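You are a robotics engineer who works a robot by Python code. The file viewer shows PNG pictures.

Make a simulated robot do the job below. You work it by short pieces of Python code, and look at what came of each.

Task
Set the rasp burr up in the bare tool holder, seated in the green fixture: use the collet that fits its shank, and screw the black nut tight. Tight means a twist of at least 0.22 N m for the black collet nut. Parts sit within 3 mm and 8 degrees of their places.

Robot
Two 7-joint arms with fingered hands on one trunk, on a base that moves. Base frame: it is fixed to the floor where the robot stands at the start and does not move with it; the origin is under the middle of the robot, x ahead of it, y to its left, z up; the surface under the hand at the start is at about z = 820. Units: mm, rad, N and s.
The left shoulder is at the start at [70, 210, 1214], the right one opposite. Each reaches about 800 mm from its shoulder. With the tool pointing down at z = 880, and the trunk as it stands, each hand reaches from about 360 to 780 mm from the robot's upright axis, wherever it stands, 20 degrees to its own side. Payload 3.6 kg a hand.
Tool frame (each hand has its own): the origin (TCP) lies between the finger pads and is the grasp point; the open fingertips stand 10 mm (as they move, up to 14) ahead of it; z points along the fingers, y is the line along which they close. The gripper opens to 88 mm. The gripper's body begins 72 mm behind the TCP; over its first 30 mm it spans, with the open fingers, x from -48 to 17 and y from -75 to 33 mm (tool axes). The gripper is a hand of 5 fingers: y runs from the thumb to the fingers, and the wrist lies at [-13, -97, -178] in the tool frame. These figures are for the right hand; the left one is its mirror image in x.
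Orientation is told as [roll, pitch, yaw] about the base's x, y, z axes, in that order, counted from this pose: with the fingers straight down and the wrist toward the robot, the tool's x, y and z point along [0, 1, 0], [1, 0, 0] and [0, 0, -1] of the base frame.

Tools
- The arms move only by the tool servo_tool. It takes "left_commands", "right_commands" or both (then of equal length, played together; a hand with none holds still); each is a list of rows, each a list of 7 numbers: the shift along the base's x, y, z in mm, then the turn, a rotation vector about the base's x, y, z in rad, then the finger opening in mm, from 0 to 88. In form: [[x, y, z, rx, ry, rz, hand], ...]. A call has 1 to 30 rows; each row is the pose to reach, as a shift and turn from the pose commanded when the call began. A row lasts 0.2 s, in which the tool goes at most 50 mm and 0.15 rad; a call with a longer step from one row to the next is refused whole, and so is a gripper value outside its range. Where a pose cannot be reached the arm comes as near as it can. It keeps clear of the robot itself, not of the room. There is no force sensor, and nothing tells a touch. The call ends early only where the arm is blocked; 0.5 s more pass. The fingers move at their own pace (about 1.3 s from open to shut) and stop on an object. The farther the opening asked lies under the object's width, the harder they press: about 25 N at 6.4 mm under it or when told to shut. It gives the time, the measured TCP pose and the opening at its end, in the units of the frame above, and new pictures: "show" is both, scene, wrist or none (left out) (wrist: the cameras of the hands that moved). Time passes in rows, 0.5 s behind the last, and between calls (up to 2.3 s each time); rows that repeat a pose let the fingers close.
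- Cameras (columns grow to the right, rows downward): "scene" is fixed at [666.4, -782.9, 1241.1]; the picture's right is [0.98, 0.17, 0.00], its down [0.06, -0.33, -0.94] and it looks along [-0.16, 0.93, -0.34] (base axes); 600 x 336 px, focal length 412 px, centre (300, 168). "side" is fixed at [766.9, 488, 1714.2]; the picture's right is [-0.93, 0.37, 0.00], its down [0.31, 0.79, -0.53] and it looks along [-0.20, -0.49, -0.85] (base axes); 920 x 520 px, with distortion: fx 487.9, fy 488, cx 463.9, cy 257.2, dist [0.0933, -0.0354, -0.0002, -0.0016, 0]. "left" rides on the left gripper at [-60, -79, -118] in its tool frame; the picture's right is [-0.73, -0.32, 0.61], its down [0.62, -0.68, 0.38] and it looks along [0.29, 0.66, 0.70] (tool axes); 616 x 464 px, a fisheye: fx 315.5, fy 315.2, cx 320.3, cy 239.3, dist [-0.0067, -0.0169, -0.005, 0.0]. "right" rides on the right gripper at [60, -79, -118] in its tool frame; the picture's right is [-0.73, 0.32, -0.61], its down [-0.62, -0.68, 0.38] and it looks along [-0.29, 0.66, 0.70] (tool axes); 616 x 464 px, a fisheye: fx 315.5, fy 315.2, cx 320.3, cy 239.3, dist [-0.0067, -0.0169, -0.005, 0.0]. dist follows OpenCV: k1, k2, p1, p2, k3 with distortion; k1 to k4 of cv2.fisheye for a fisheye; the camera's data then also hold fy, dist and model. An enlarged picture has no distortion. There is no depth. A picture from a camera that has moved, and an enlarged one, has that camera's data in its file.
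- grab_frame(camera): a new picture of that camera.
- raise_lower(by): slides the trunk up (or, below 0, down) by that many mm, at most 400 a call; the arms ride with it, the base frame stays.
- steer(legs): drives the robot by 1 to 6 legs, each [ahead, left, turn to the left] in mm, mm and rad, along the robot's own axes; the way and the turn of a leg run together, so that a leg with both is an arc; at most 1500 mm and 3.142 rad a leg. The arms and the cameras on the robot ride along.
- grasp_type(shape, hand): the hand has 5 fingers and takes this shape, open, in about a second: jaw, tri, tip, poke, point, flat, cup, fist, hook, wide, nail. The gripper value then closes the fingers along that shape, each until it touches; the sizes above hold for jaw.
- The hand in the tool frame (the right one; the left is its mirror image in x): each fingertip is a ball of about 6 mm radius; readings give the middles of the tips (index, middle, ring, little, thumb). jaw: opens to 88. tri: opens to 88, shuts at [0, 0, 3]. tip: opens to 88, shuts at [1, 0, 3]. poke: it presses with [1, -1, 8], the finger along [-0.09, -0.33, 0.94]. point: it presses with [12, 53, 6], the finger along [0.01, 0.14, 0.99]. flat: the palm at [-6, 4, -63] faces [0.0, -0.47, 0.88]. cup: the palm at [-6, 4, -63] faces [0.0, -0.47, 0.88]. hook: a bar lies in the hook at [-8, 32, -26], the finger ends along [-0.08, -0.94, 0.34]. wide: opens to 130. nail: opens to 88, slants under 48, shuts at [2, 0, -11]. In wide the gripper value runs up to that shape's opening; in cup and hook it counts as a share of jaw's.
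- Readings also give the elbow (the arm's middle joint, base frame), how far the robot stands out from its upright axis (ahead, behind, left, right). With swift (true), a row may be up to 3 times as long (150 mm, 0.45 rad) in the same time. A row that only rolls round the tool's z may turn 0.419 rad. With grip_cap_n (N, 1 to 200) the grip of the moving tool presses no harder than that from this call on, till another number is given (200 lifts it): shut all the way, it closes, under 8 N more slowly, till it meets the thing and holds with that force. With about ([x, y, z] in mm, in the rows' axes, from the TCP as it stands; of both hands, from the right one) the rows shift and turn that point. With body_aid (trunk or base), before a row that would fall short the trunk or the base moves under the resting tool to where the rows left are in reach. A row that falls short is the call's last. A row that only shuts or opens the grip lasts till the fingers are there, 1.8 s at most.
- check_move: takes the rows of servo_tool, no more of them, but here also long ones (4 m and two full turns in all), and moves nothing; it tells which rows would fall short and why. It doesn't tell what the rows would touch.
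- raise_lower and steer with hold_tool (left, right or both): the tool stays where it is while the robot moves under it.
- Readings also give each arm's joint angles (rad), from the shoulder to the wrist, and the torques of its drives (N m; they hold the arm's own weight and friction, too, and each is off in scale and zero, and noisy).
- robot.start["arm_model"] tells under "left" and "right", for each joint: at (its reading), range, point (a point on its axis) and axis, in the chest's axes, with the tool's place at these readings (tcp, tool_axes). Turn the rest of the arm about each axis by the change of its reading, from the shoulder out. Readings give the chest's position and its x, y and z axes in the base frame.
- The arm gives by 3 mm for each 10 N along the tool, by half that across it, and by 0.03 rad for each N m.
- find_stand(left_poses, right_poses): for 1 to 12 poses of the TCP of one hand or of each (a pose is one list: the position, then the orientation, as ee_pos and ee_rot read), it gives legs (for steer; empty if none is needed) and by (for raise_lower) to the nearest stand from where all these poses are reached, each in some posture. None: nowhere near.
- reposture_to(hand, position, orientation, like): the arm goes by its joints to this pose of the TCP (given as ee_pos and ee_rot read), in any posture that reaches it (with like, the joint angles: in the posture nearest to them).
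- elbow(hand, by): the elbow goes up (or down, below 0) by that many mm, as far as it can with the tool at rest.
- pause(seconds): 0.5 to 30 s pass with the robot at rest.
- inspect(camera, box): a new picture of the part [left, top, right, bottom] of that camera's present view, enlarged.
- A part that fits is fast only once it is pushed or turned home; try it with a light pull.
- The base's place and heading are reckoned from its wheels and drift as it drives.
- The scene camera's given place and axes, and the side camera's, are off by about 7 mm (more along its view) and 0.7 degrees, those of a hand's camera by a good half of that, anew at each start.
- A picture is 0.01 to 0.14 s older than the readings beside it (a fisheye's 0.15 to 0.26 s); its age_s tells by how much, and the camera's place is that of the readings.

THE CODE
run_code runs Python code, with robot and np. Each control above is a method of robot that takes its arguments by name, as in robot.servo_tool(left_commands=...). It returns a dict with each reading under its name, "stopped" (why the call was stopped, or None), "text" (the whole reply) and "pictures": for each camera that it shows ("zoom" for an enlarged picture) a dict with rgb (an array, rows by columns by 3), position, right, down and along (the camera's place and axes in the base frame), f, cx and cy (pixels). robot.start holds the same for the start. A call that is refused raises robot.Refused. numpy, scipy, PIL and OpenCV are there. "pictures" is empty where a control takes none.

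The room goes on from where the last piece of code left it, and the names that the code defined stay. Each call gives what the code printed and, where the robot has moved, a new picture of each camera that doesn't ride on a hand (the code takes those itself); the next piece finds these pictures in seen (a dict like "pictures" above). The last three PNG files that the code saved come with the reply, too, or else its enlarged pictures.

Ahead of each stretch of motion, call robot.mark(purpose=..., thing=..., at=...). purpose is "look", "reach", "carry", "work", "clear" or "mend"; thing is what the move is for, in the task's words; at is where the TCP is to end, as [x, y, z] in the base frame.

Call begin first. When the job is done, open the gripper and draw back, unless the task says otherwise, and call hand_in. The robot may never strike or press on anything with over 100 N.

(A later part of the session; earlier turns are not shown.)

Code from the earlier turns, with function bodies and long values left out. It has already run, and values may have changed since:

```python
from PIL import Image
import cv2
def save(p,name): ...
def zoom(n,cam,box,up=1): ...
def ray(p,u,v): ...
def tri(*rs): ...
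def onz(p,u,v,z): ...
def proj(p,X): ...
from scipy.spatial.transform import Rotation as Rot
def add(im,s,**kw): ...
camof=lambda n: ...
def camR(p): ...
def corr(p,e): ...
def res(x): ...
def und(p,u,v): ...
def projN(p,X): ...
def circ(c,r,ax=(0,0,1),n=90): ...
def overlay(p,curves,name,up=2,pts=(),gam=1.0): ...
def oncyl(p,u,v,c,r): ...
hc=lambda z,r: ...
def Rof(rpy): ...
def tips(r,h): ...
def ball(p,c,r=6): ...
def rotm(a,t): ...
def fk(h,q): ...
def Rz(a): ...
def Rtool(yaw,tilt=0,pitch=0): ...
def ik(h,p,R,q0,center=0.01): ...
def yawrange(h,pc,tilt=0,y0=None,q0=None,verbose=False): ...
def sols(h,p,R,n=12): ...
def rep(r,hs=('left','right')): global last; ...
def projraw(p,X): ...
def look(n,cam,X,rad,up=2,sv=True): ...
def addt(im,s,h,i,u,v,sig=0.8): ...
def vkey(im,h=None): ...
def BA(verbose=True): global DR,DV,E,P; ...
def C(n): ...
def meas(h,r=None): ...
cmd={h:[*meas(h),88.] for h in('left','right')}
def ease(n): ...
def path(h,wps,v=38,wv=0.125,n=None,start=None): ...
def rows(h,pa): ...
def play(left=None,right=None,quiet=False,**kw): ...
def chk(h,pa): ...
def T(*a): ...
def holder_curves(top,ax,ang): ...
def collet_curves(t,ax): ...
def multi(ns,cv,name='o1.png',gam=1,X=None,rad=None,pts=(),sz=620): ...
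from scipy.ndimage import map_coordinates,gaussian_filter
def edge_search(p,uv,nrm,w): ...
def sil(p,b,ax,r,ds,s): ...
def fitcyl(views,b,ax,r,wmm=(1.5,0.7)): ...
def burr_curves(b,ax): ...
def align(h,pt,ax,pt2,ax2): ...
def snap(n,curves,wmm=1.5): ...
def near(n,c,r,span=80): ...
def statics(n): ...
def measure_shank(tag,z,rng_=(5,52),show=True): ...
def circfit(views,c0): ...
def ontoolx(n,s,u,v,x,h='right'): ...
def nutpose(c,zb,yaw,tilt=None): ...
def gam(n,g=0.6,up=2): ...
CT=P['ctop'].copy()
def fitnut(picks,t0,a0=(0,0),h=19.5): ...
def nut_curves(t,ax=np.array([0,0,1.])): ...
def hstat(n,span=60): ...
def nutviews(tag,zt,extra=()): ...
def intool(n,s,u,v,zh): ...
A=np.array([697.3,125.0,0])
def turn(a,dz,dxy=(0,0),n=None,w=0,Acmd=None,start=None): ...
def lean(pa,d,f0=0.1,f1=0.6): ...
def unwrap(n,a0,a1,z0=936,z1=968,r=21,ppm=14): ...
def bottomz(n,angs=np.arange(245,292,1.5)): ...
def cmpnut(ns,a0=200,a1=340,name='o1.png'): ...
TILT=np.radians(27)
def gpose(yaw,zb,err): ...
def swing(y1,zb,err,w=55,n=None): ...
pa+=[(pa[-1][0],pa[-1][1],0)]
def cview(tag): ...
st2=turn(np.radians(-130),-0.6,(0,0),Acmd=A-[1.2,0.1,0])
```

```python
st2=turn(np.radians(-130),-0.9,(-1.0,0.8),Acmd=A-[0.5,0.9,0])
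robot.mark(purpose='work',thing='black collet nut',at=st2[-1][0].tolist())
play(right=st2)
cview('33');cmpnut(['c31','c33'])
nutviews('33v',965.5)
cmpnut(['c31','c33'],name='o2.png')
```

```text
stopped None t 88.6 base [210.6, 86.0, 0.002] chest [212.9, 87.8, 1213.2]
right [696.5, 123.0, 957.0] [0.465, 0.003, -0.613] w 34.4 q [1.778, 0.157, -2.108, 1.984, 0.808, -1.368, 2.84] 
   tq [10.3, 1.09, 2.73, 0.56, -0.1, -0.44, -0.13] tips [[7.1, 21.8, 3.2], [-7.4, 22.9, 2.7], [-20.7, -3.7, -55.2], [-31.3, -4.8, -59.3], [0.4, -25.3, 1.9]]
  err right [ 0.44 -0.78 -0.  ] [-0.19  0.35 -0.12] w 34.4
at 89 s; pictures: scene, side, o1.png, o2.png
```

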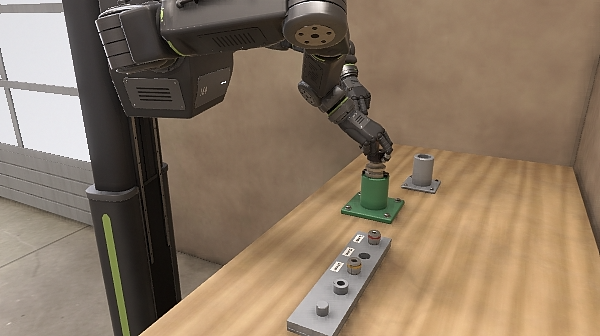

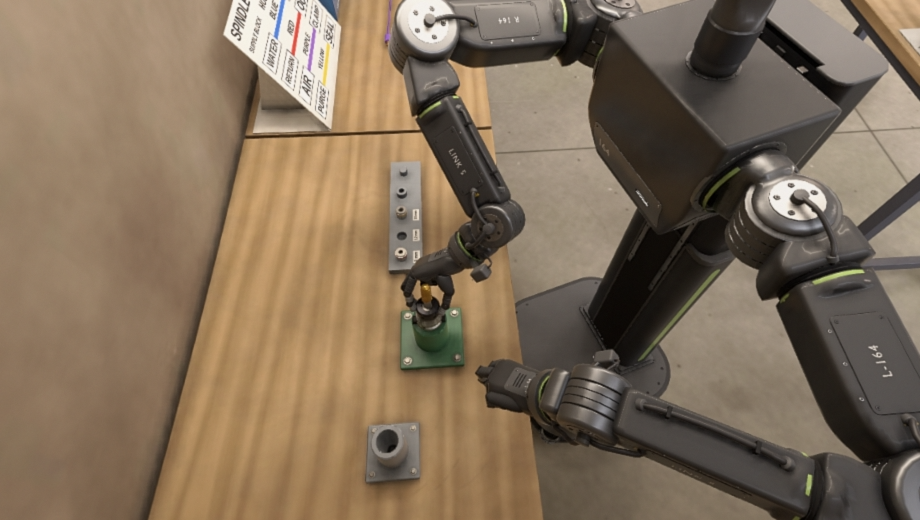

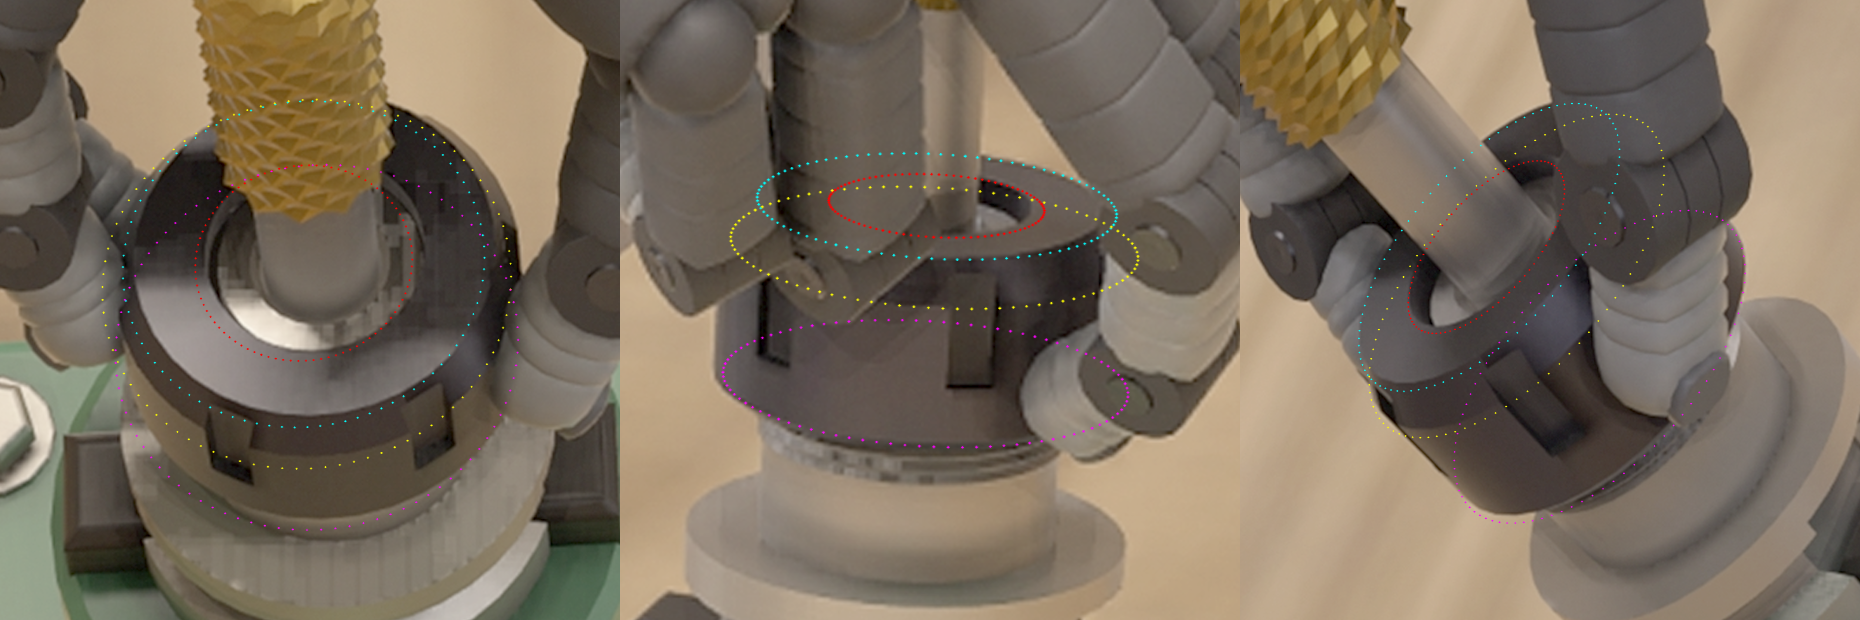

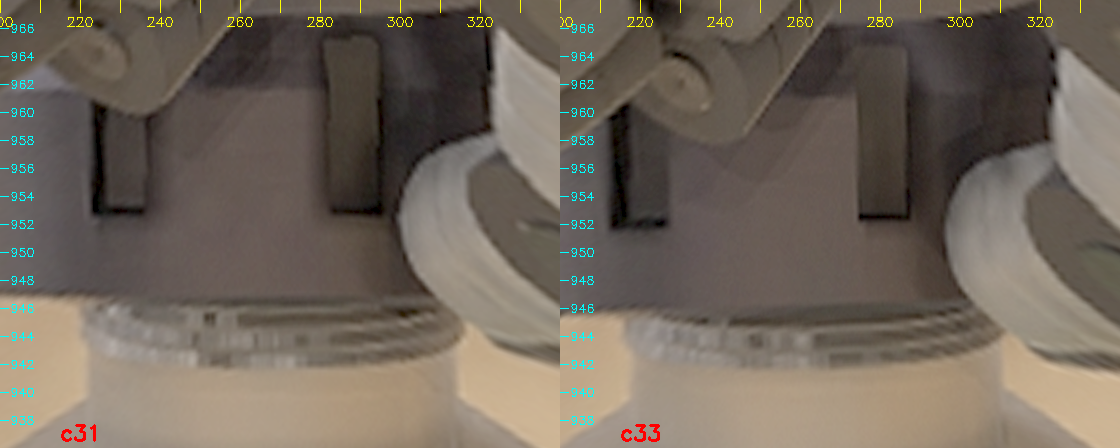

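```python
def cycle(tag,zb,cap=12,a=-130,y1=95):
    pa=swing(np.radians(y1),zb,[0.1,1.2,0.0]);pa+=[(pa[-1][0],pa[-1][1],0)]
    robot.mark(purpose='work',thing='black collet nut',at=pa[-1][0].tolist())
    r=play(right=pa,grip_cap_n=cap)
    if r['stopped']: return
    cview(tag+'a')
    if a==0: return
    s=turn(np.radians(a),a/360*1.5-0.3,(0,1.0),Acmd=A-[0.1,1.0,0])
    robot.mark(purpose='work',thing='black collet nut',at=s[-1][0].tolist())
    play(right=s)
    cview(tag+'b');nutviews(tag+'v',zb+19.3)
cycle('34',945.6)
cmpnut(['c33','c34a','c34b'],name='o2.png')
```

```text
stopped None t 95.6 base [210.6, 86.0, 0.002] chest [214.7, 87.6, 1214.4]
right [698.7, 124.1, 958.8] [0.474, 0.002, 1.657] w 35.4 q [1.693, 0.101, -2.241, 1.033, -0.215, 1.141, 2.016] 
   tq [13.08, 1.34, 2.46, -2.09, 0.15, 0.22, -0.09] tips [[6.8, 24.6, 3.6], [-7.3, 24.3, 3.2], [-21.4, -6.0, -48.9], [-30.0, -6.5, -53.2], [1.0, -23.7, 1.5]]
  err right [0.11 0.18 0.7 ] [-0.13  0.15 -0.06] w 35.4
stopped None t 100.5 base [210.5, 86.0, 0.002] chest [212.7, 86.0, 1217.3]
right [694.7, 122.5, 958.4] [0.467, 0.002, -0.611] w 33.9 q [1.77, 0.161, -2.11, 1.988, 0.792, -1.368, 2.841] 
   tq [10.89, 0.63, 4.48, -1.14, -0.84, -0.06, 0.08] tips [[6.9, 22.7, 3.5], [-7.2, 21.9, 2.4], [-20.5, -3.6, -55.3], [-30.9, -5.6, -59.4], [0.3, -25.4, 2.2]]
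  err right [-1.54 -1.48  1.14] [-0.13  0.23 -0.01] w 33.9
at 100 s; pictures: scene, side, o1.png, o2.png
```

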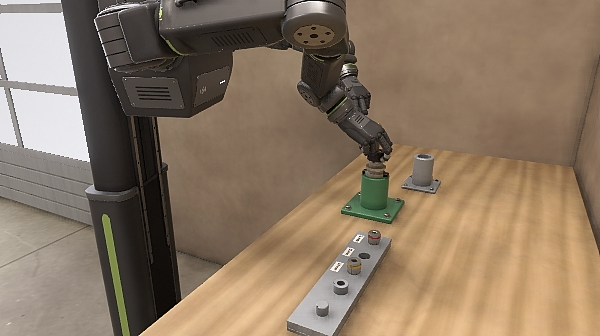

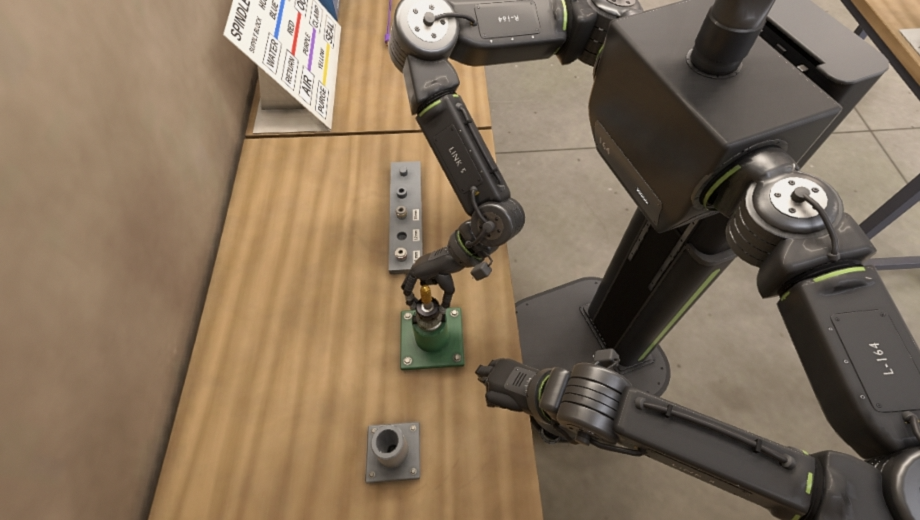

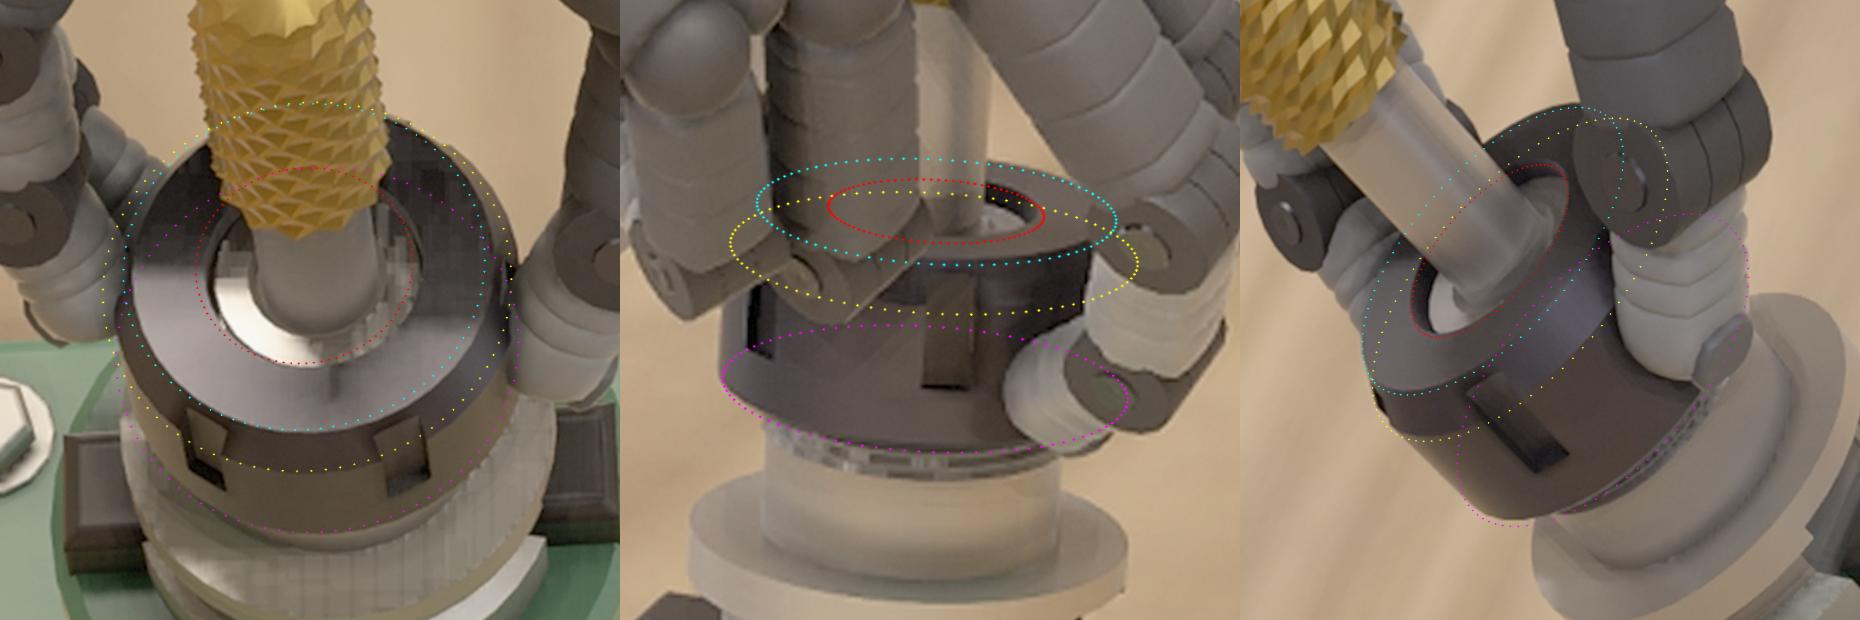

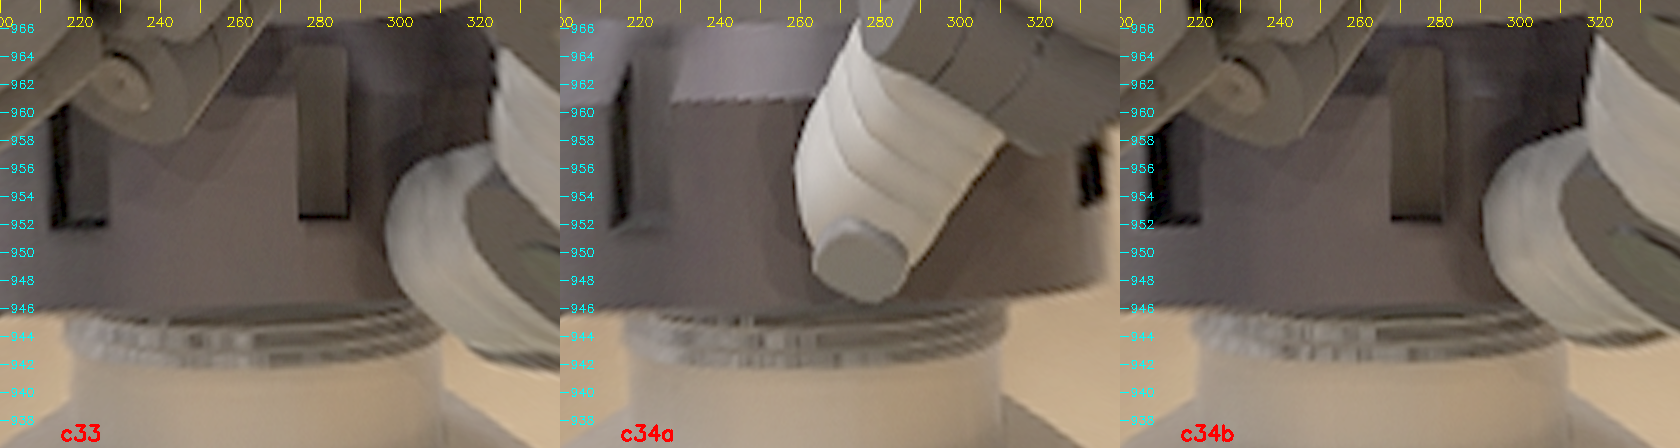

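```python
A=np.array([696.7,125.3,0])
def cycle(tag,zb,cap=12,a=-130,y1=95,dxy=(0.6,1.4)):
    pa=swing(np.radians(y1),zb,[0.1,0.6,0.5]);pa+=[(pa[-1][0],pa[-1][1],0)]
    robot.mark(purpose='work',thing='black collet nut',at=pa[-1][0].tolist())
    r=play(right=pa,grip_cap_n=cap)
    if r['stopped']: return
    cview(tag+'a')
    if a==0: return
    s=turn(np.radians(a),a/360*1.5-0.4,dxy,Acmd=A-[0.1,0.6,0])
    robot.mark(purpose='work',thing='black collet nut',at=s[-1][0].tolist())
    play(right=s)
    cview(tag+'b');nutviews(tag+'v',zb+19.3)
cycle('35',945.1)
cmpnut(['c34b','c35a','c35b'],name='o2.png')
```

```text
stopped None t 107.9 base [210.5, 86.0, 0.002] chest [213.8, 87.4, 1215.2]
right [698.2, 125.2, 957.3] [0.476, -0.004, 1.653] w 34.8 q [1.669, 0.117, -2.194, 1.035, -0.265, 1.143, 2.042] 
   tq [13.48, 1.22, 2.33, -2.31, 0.05, 0.25, -0.08] tips [[7.1, 24.4, 2.9], [-7.4, 24.4, 2.4], [-20.8, -6.1, -51.7], [-29.6, -6.9, -57.0], [0.1, -22.8, 2.5]]
  err right [0.21 0.38 0.2 ] [ 0.21  0.29 -0.29] w 34.8
stopped None t 112.8 base [210.5, 86.0, 0.002] chest [212.7, 86.6, 1212.6]
right [695.1, 123.0, 955.9] [0.468, -0.002, -0.61] w 34.5 q [1.78, 0.154, -2.114, 1.984, 0.803, -1.365, 2.845] 
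   tq [10.57, 0.5, 3.58, -0.73, -0.61, 0.03, 0.03] tips [[5.9, 22.8, 2.3], [-6.8, 22.9, 3.2], [-21.4, -4.0, -54.8], [-31.1, -5.1, -59.2], [0.3, -24.5, 3.2]]
  err right [-1.3  -1.95 -0.26] [-0.22  0.01  0.05] w 34.5
at 113 s; pictures: scene, side, o1.png, o2.png
```

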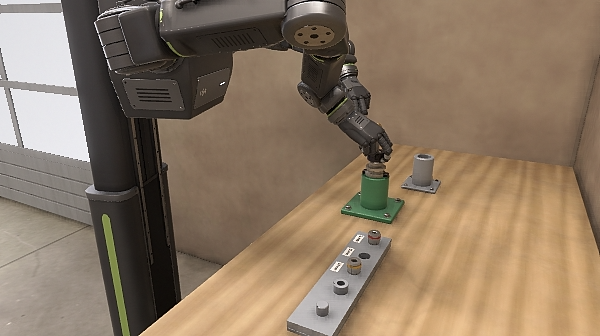

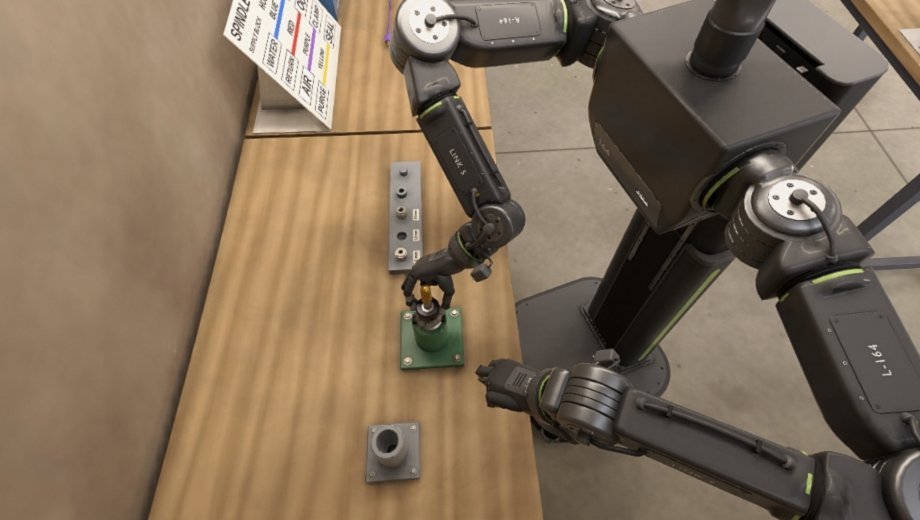

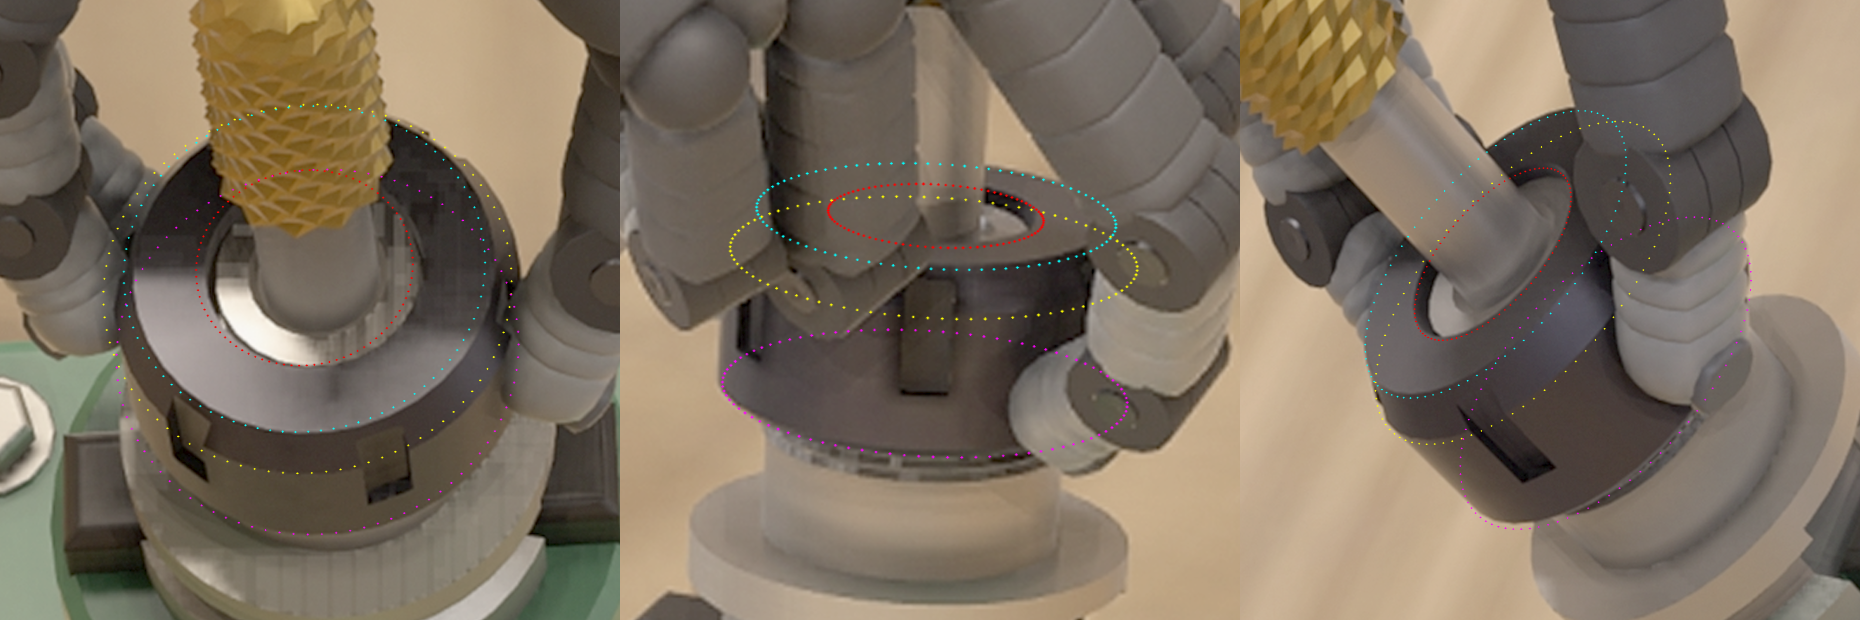

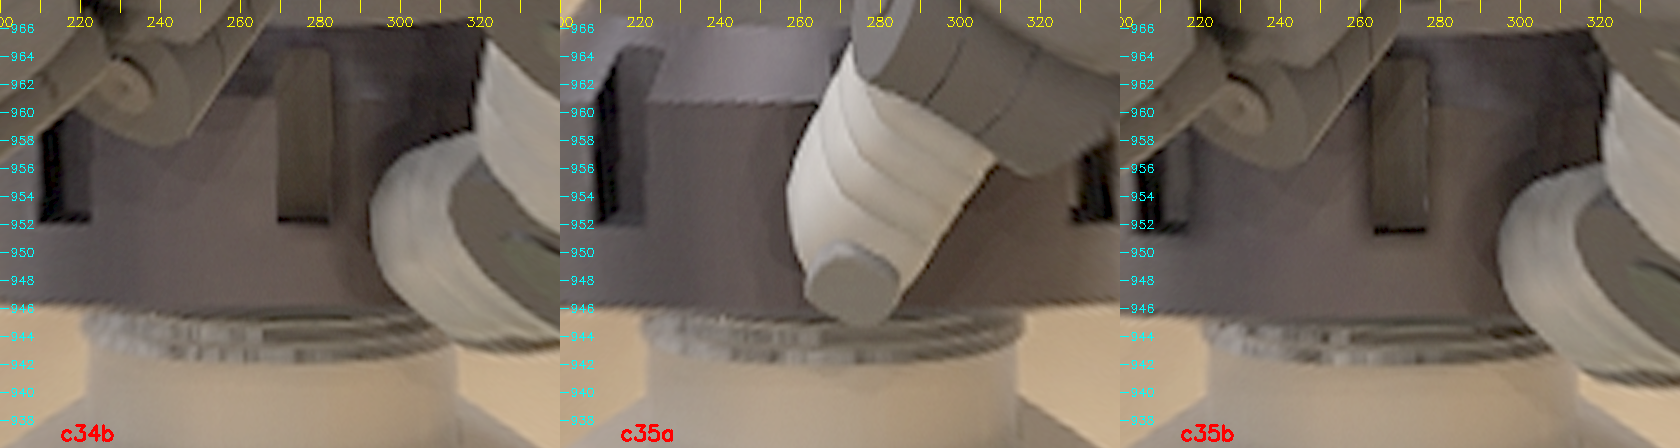

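```python
cycle('36',944.8,cap=16,dxy=(1.0,1.8))
cmpnut(['c35b','c36a','c36b'],name='o2.png')
```

```text
stopped None t 119.9 base [210.5, 86.0, 0.002] chest [213.0, 87.8, 1217.0]
right [699.1, 125.4, 956.4] [0.475, 0.004, 1.656] w 35.1 q [1.676, 0.101, -2.222, 1.025, -0.239, 1.141, 2.025] 
   tq [13.31, 1.46, 2.68, -2.36, 0.15, 0.08, -0.13] tips [[8.1, 23.1, 3.0], [-7.5, 24.1, 3.5], [-20.7, -5.8, -49.1], [-30.3, -6.1, -53.8], [0.0, -24.4, 1.8]]
  err right [ 1.11  0.58 -0.4 ] [-0.25  0.19 -0.12] w 35.1
stopped None t 124.9 base [210.5, 86.0, 0.002] chest [212.5, 85.1, 1212.2]
right [696.2, 124.8, 956.7] [0.469, -0.003, -0.61] w 32.0 q [1.784, 0.148, -2.115, 1.981, 0.806, -1.361, 2.847] 
   tq [11.49, 0.25, 4.43, -0.67, -0.72, 0.01, 0.04] tips [[7.5, 22.2, 3.1], [-8.3, 22.7, 3.1], [-20.8, -4.0, -55.1], [-31.3, -3.5, -58.7], [-1.0, -23.2, 3.4]]
  err right [-0.6  -0.55  0.84] [-0.2  -0.07  0.05] w 32.0
at 125 s; pictures: scene, side, o1.png, o2.png
```

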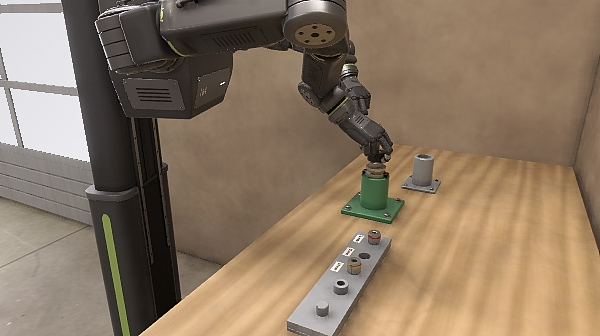

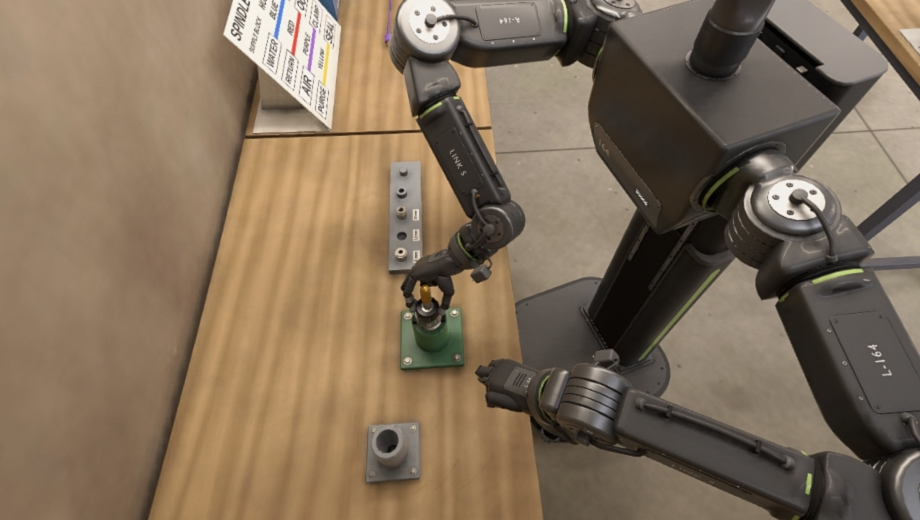

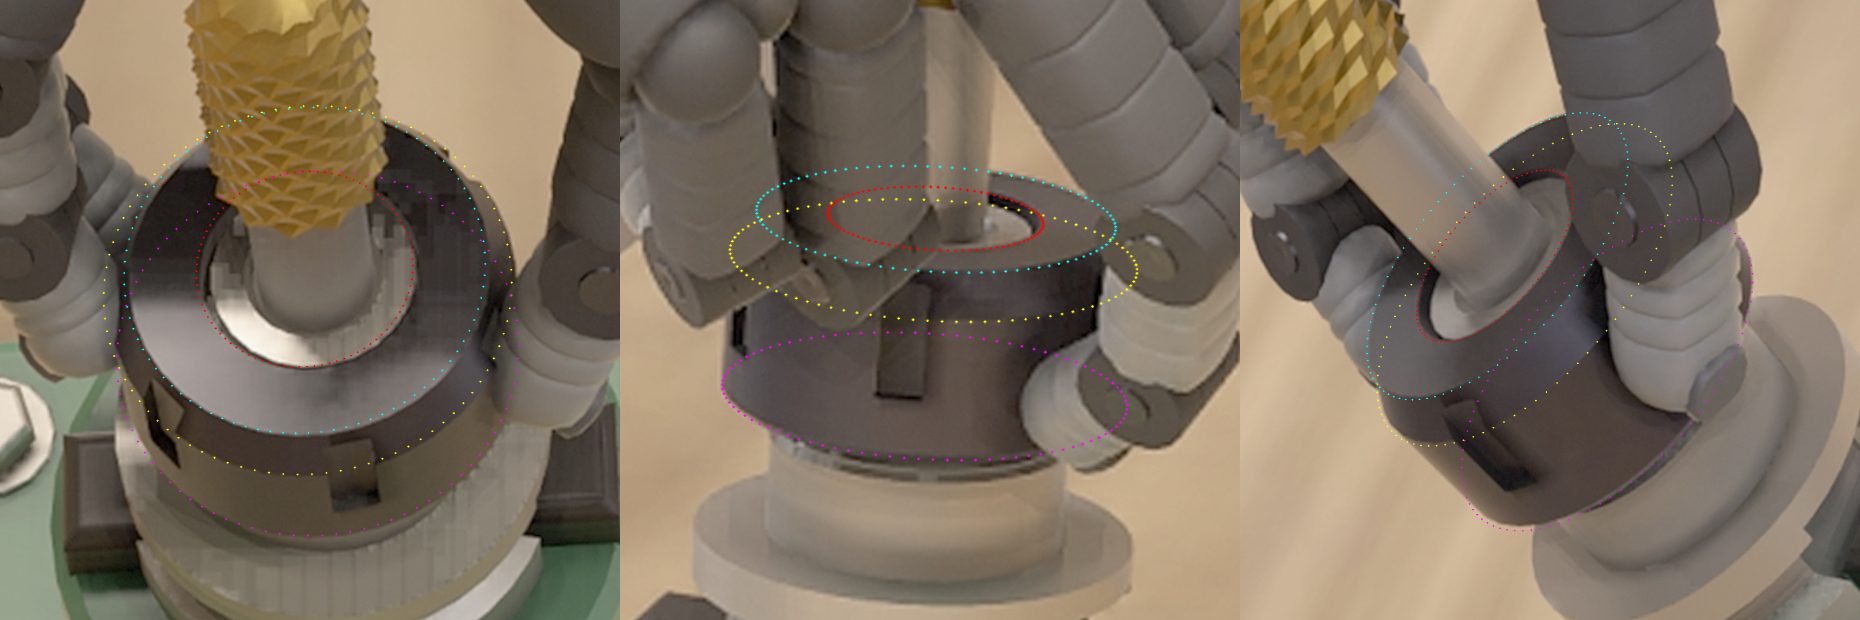

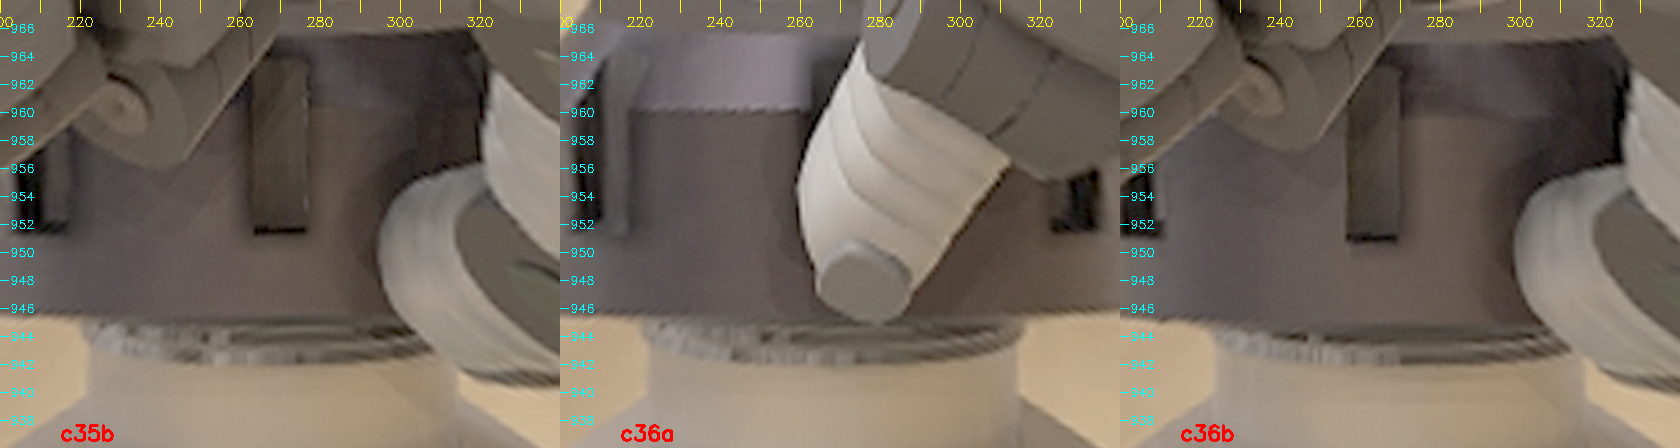

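```python
A=np.array([696.9,125.3,0])
cycle('37',944.3,cap=16,a=-100,dxy=(0.6,1.2))
cmpnut(['c36b','c37a','c37b'],name='o2.png')
```

```text
stopped None t 132.0 base [210.5, 86.0, 0.002] chest [213.6, 86.9, 1213.5]
right [697.2, 125.2, 955.7] [0.473, 0.005, 1.657] w 34.9 q [1.691, 0.096, -2.243, 1.031, -0.215, 1.14, 2.016] 
   tq [12.93, 1.46, 2.62, -2.49, 0.03, 0.13, -0.15] tips [[6.6, 22.2, 3.0], [-8.3, 22.7, 3.1], [-21.2, -6.3, -49.2], [-30.6, -6.9, -54.2], [-1.0, -24.1, 1.9]]
  err right [-0.99  0.38 -0.6 ] [-0.29  0.08 -0.06] w 34.9
stopped None t 135.9 base [210.6, 86.0, 0.002] chest [214.5, 87.3, 1215.7]
right [698.6, 124.2, 955.8] [0.467, -0.001, -0.085] w 31.6 q [1.916, 0.262, -2.307, 2.026, 0.562, -0.831, 2.608] 
   tq [9.67, 0.81, 3.14, 1.06, -0.25, 0.09, -0.12] tips [[6.6, 22.2, 3.0], [-7.1, 21.8, 4.6], [-21.5, -3.7, -54.6], [-31.4, -4.7, -58.5], [1.4, -24.8, 2.4]]
  err right [ 1.32 -0.31  0.32] [-0.25 -0.04  0.13] w 31.6
at 136 s; pictures: scene, side, o1.png, o2.png
```

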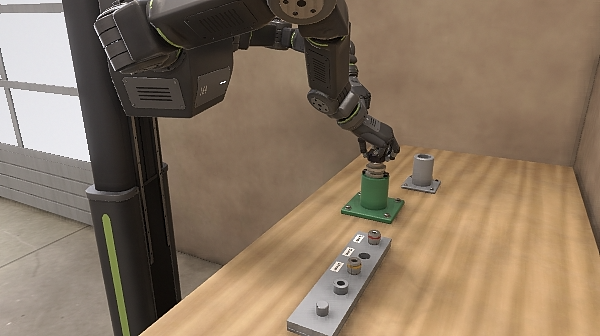

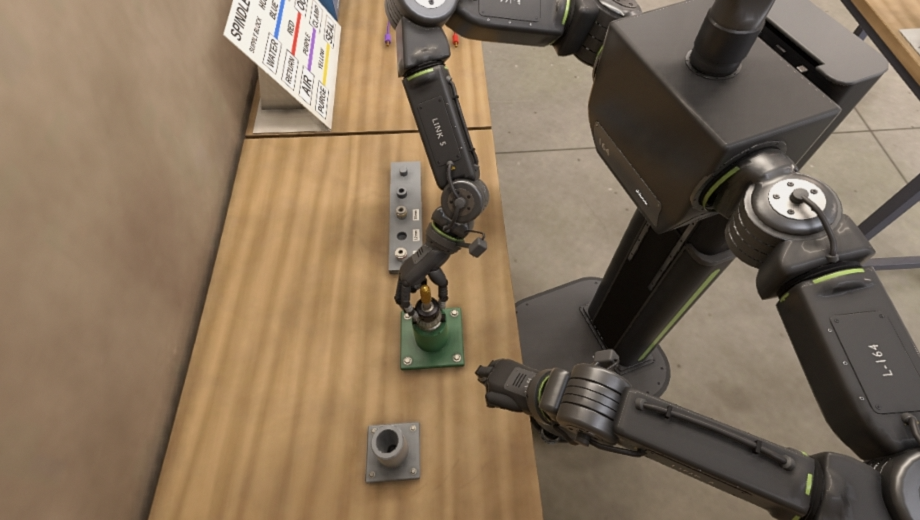

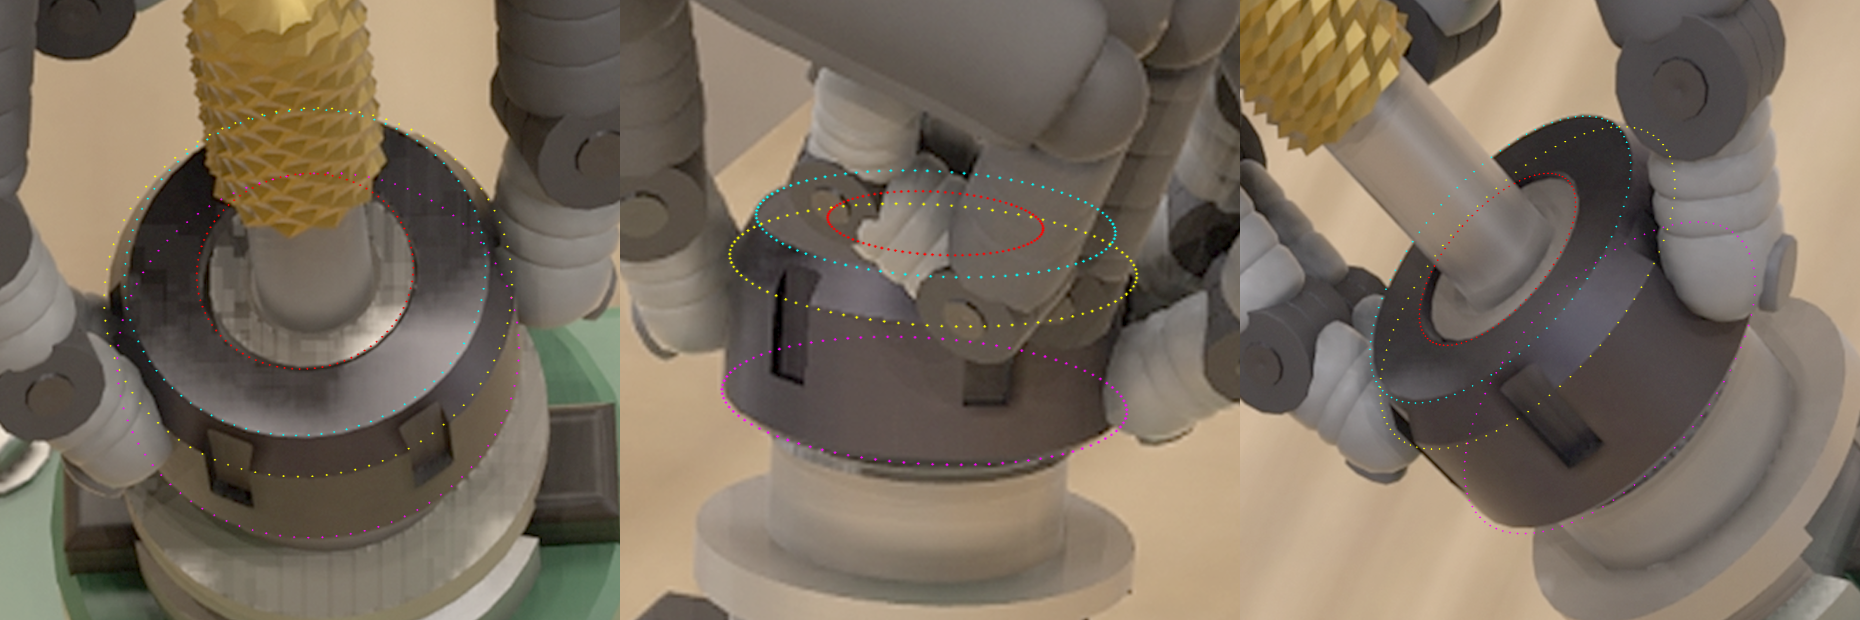

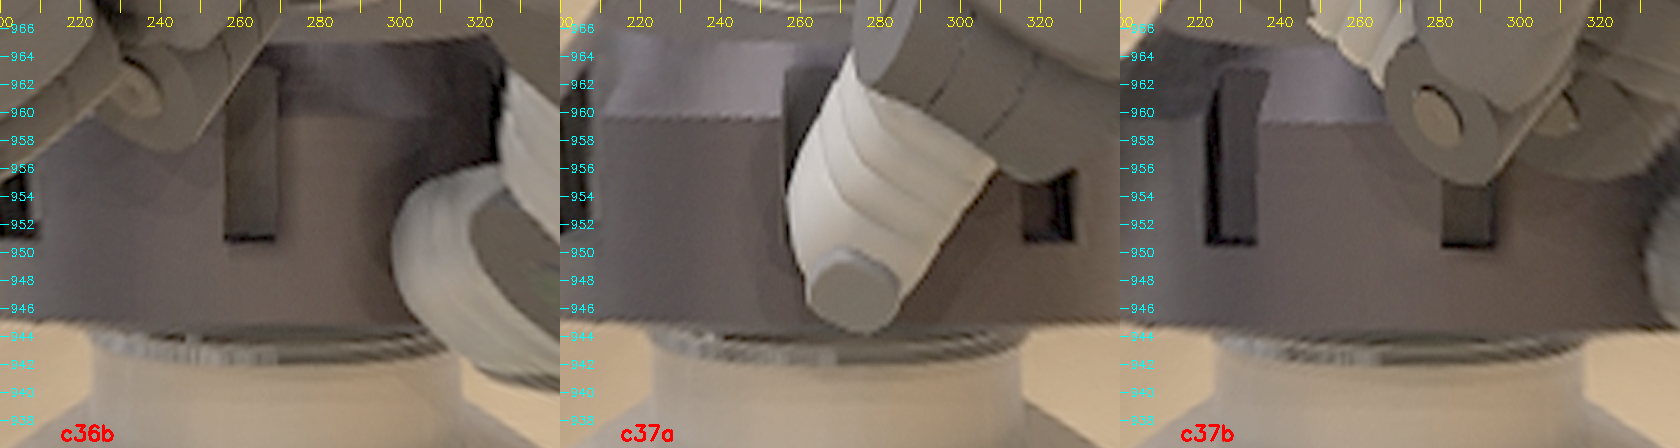

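```python
def more(tag,a,dxy=(0,0),cap=None,dz=None):
    s=turn(np.radians(a),a/360*1.5 if dz is None else dz,dxy,Acmd=Acur)
    robot.mark(purpose='work',thing='black collet nut',at=s[-1][0].tolist())
    play(right=s,**({'grip_cap_n':cap} if cap else {}))
    cview(tag);nutviews(tag+'v',963.2)
Acur=A-[0.1,0.6,0]+[0.6,1.2,0]
more('38',-30,(0.2,0.5))
cmpnut(['c37b','c38'],name='o2.png')
```

```text
stopped None t 137.4 base [210.5, 86.0, 0.002] chest [213.4, 86.4, 1211.7]
right [698.4, 124.2, 955.8] [0.47, 0.0, -0.614] w 33.2 q [1.785, 0.148, -2.115, 1.979, 0.808, -1.36, 2.847] 
   tq [10.36, 0.42, 3.9, -0.15, -0.56, -0.1, 0.0] tips [[6.7, 21.2, 2.5], [-7.1, 21.8, 4.6], [-21.5, -3.7, -54.6], [-31.4, -4.7, -58.5], [0.1, -25.1, 1.7]]
  err right [ 1.6  -1.05  0.44] [-0.06  0.04 -0.18] w 33.2
at 137 s; pictures: scene, side, o1.png, o2.png
```

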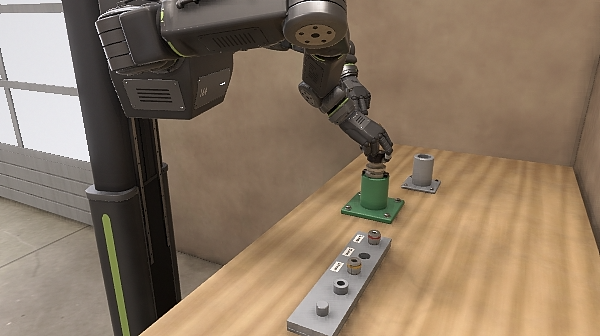

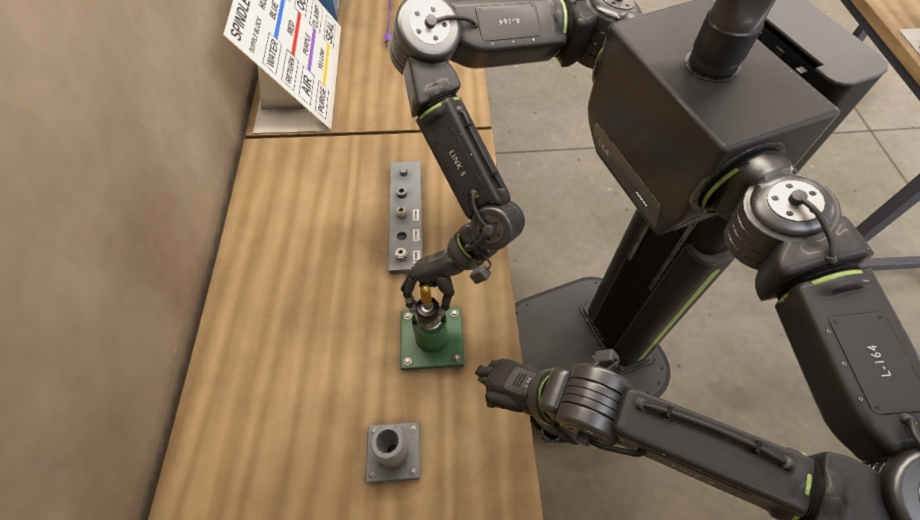

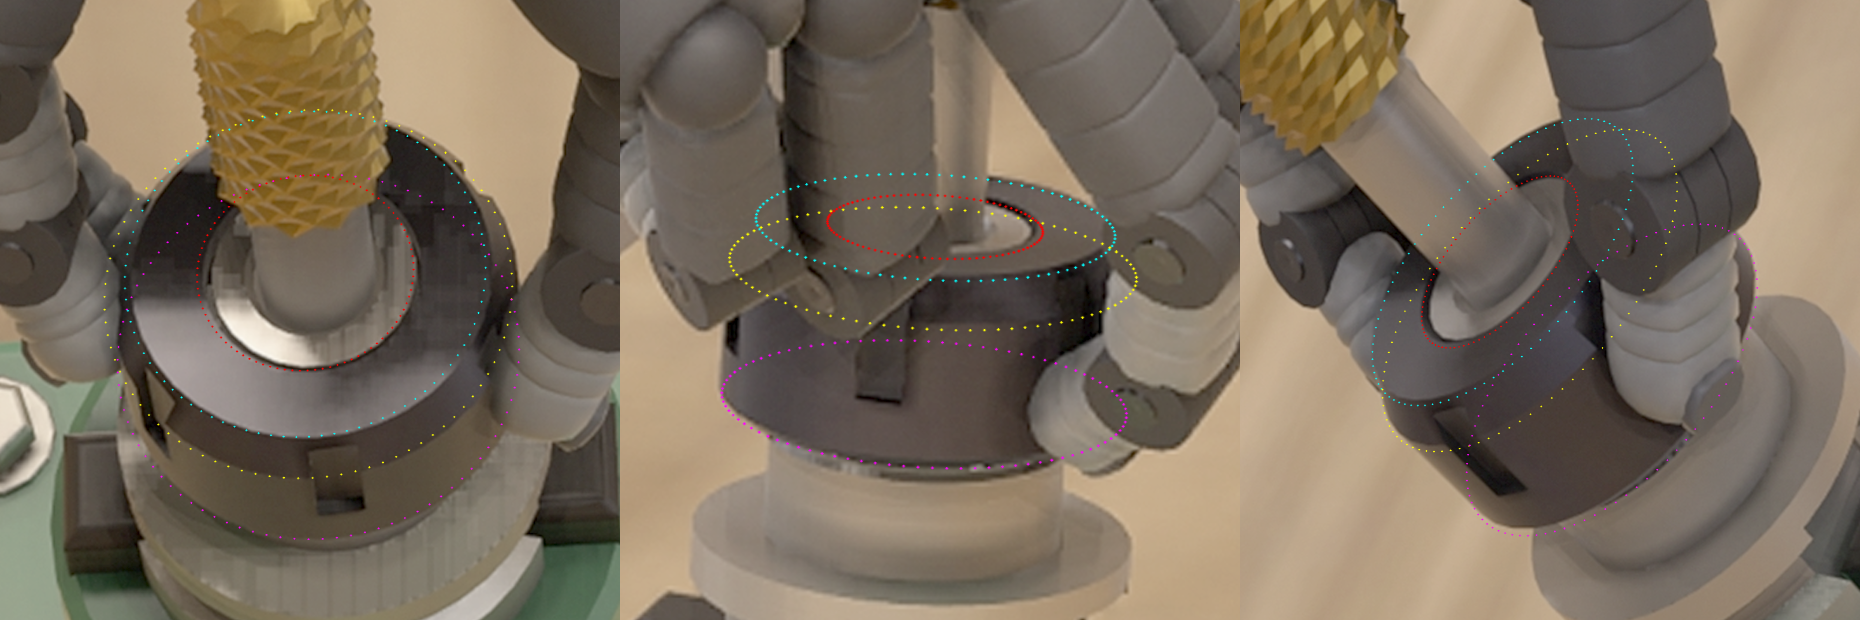

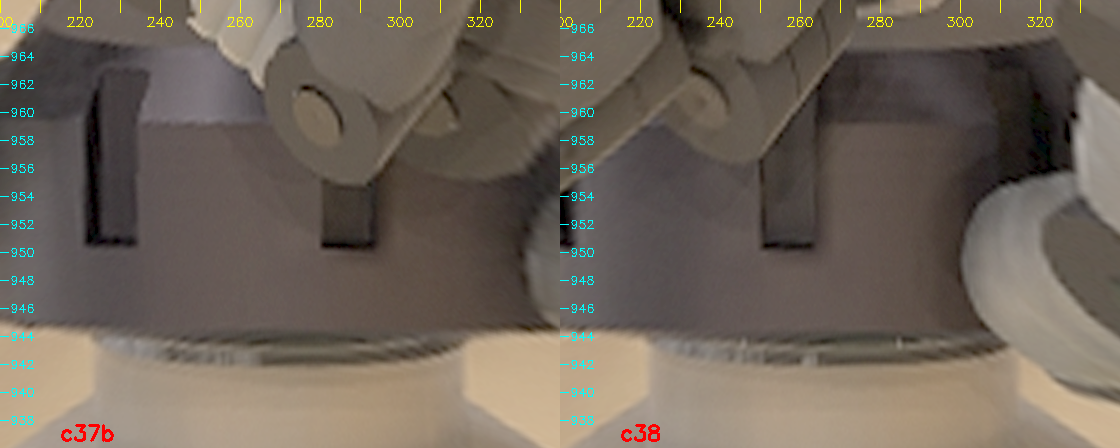

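```python
cycle('39',944.0,cap=16,a=-100,dxy=(0.4,1.2))
cmpnut(['c38','c39a','c39b'],name='o2.png')
```

```text
stopped None t 144.5 base [210.5, 86.0, 0.002] chest [212.5, 87.4, 1216.2]
right [698.9, 125.9, 956.2] [0.475, 0.001, 1.66] w 35.2 q [1.686, 0.091, -2.25, 1.021, -0.206, 1.143, 2.005] 
   tq [13.26, 0.65, 2.86, -3.03, 0.16, 0.19, -0.11] tips [[7.3, 22.9, 3.7], [-7.1, 23.0, 3.6], [-20.7, -6.1, -49.4], [-30.1, -6.1, -54.2], [0.1, -25.1, 1.7]]
  err right [0.71 1.08 0.2 ] [-0.08  0.21  0.11] w 35.2
stopped None t 148.5 base [210.5, 86.0, 0.002] chest [213.0, 85.5, 1217.0]
right [697.4, 123.3, 956.3] [0.47, 0.002, -0.087] w 31.7 q [1.899, 0.274, -2.295, 2.023, 0.564, -0.836, 2.592] 
   tq [11.98, 0.76, 4.17, -2.38, -0.73, -0.25, 0.04] tips [[7.8, 22.1, 3.8], [-8.0, 21.9, 3.1], [-21.5, -3.5, -54.7], [-30.9, -3.3, -59.6], [-0.9, -25.5, 1.4]]
  err right [ 0.32 -1.21  1.12] [-0.06  0.12  0.02] w 31.7
at 149 s; pictures: scene, side, o1.png, o2.png
```

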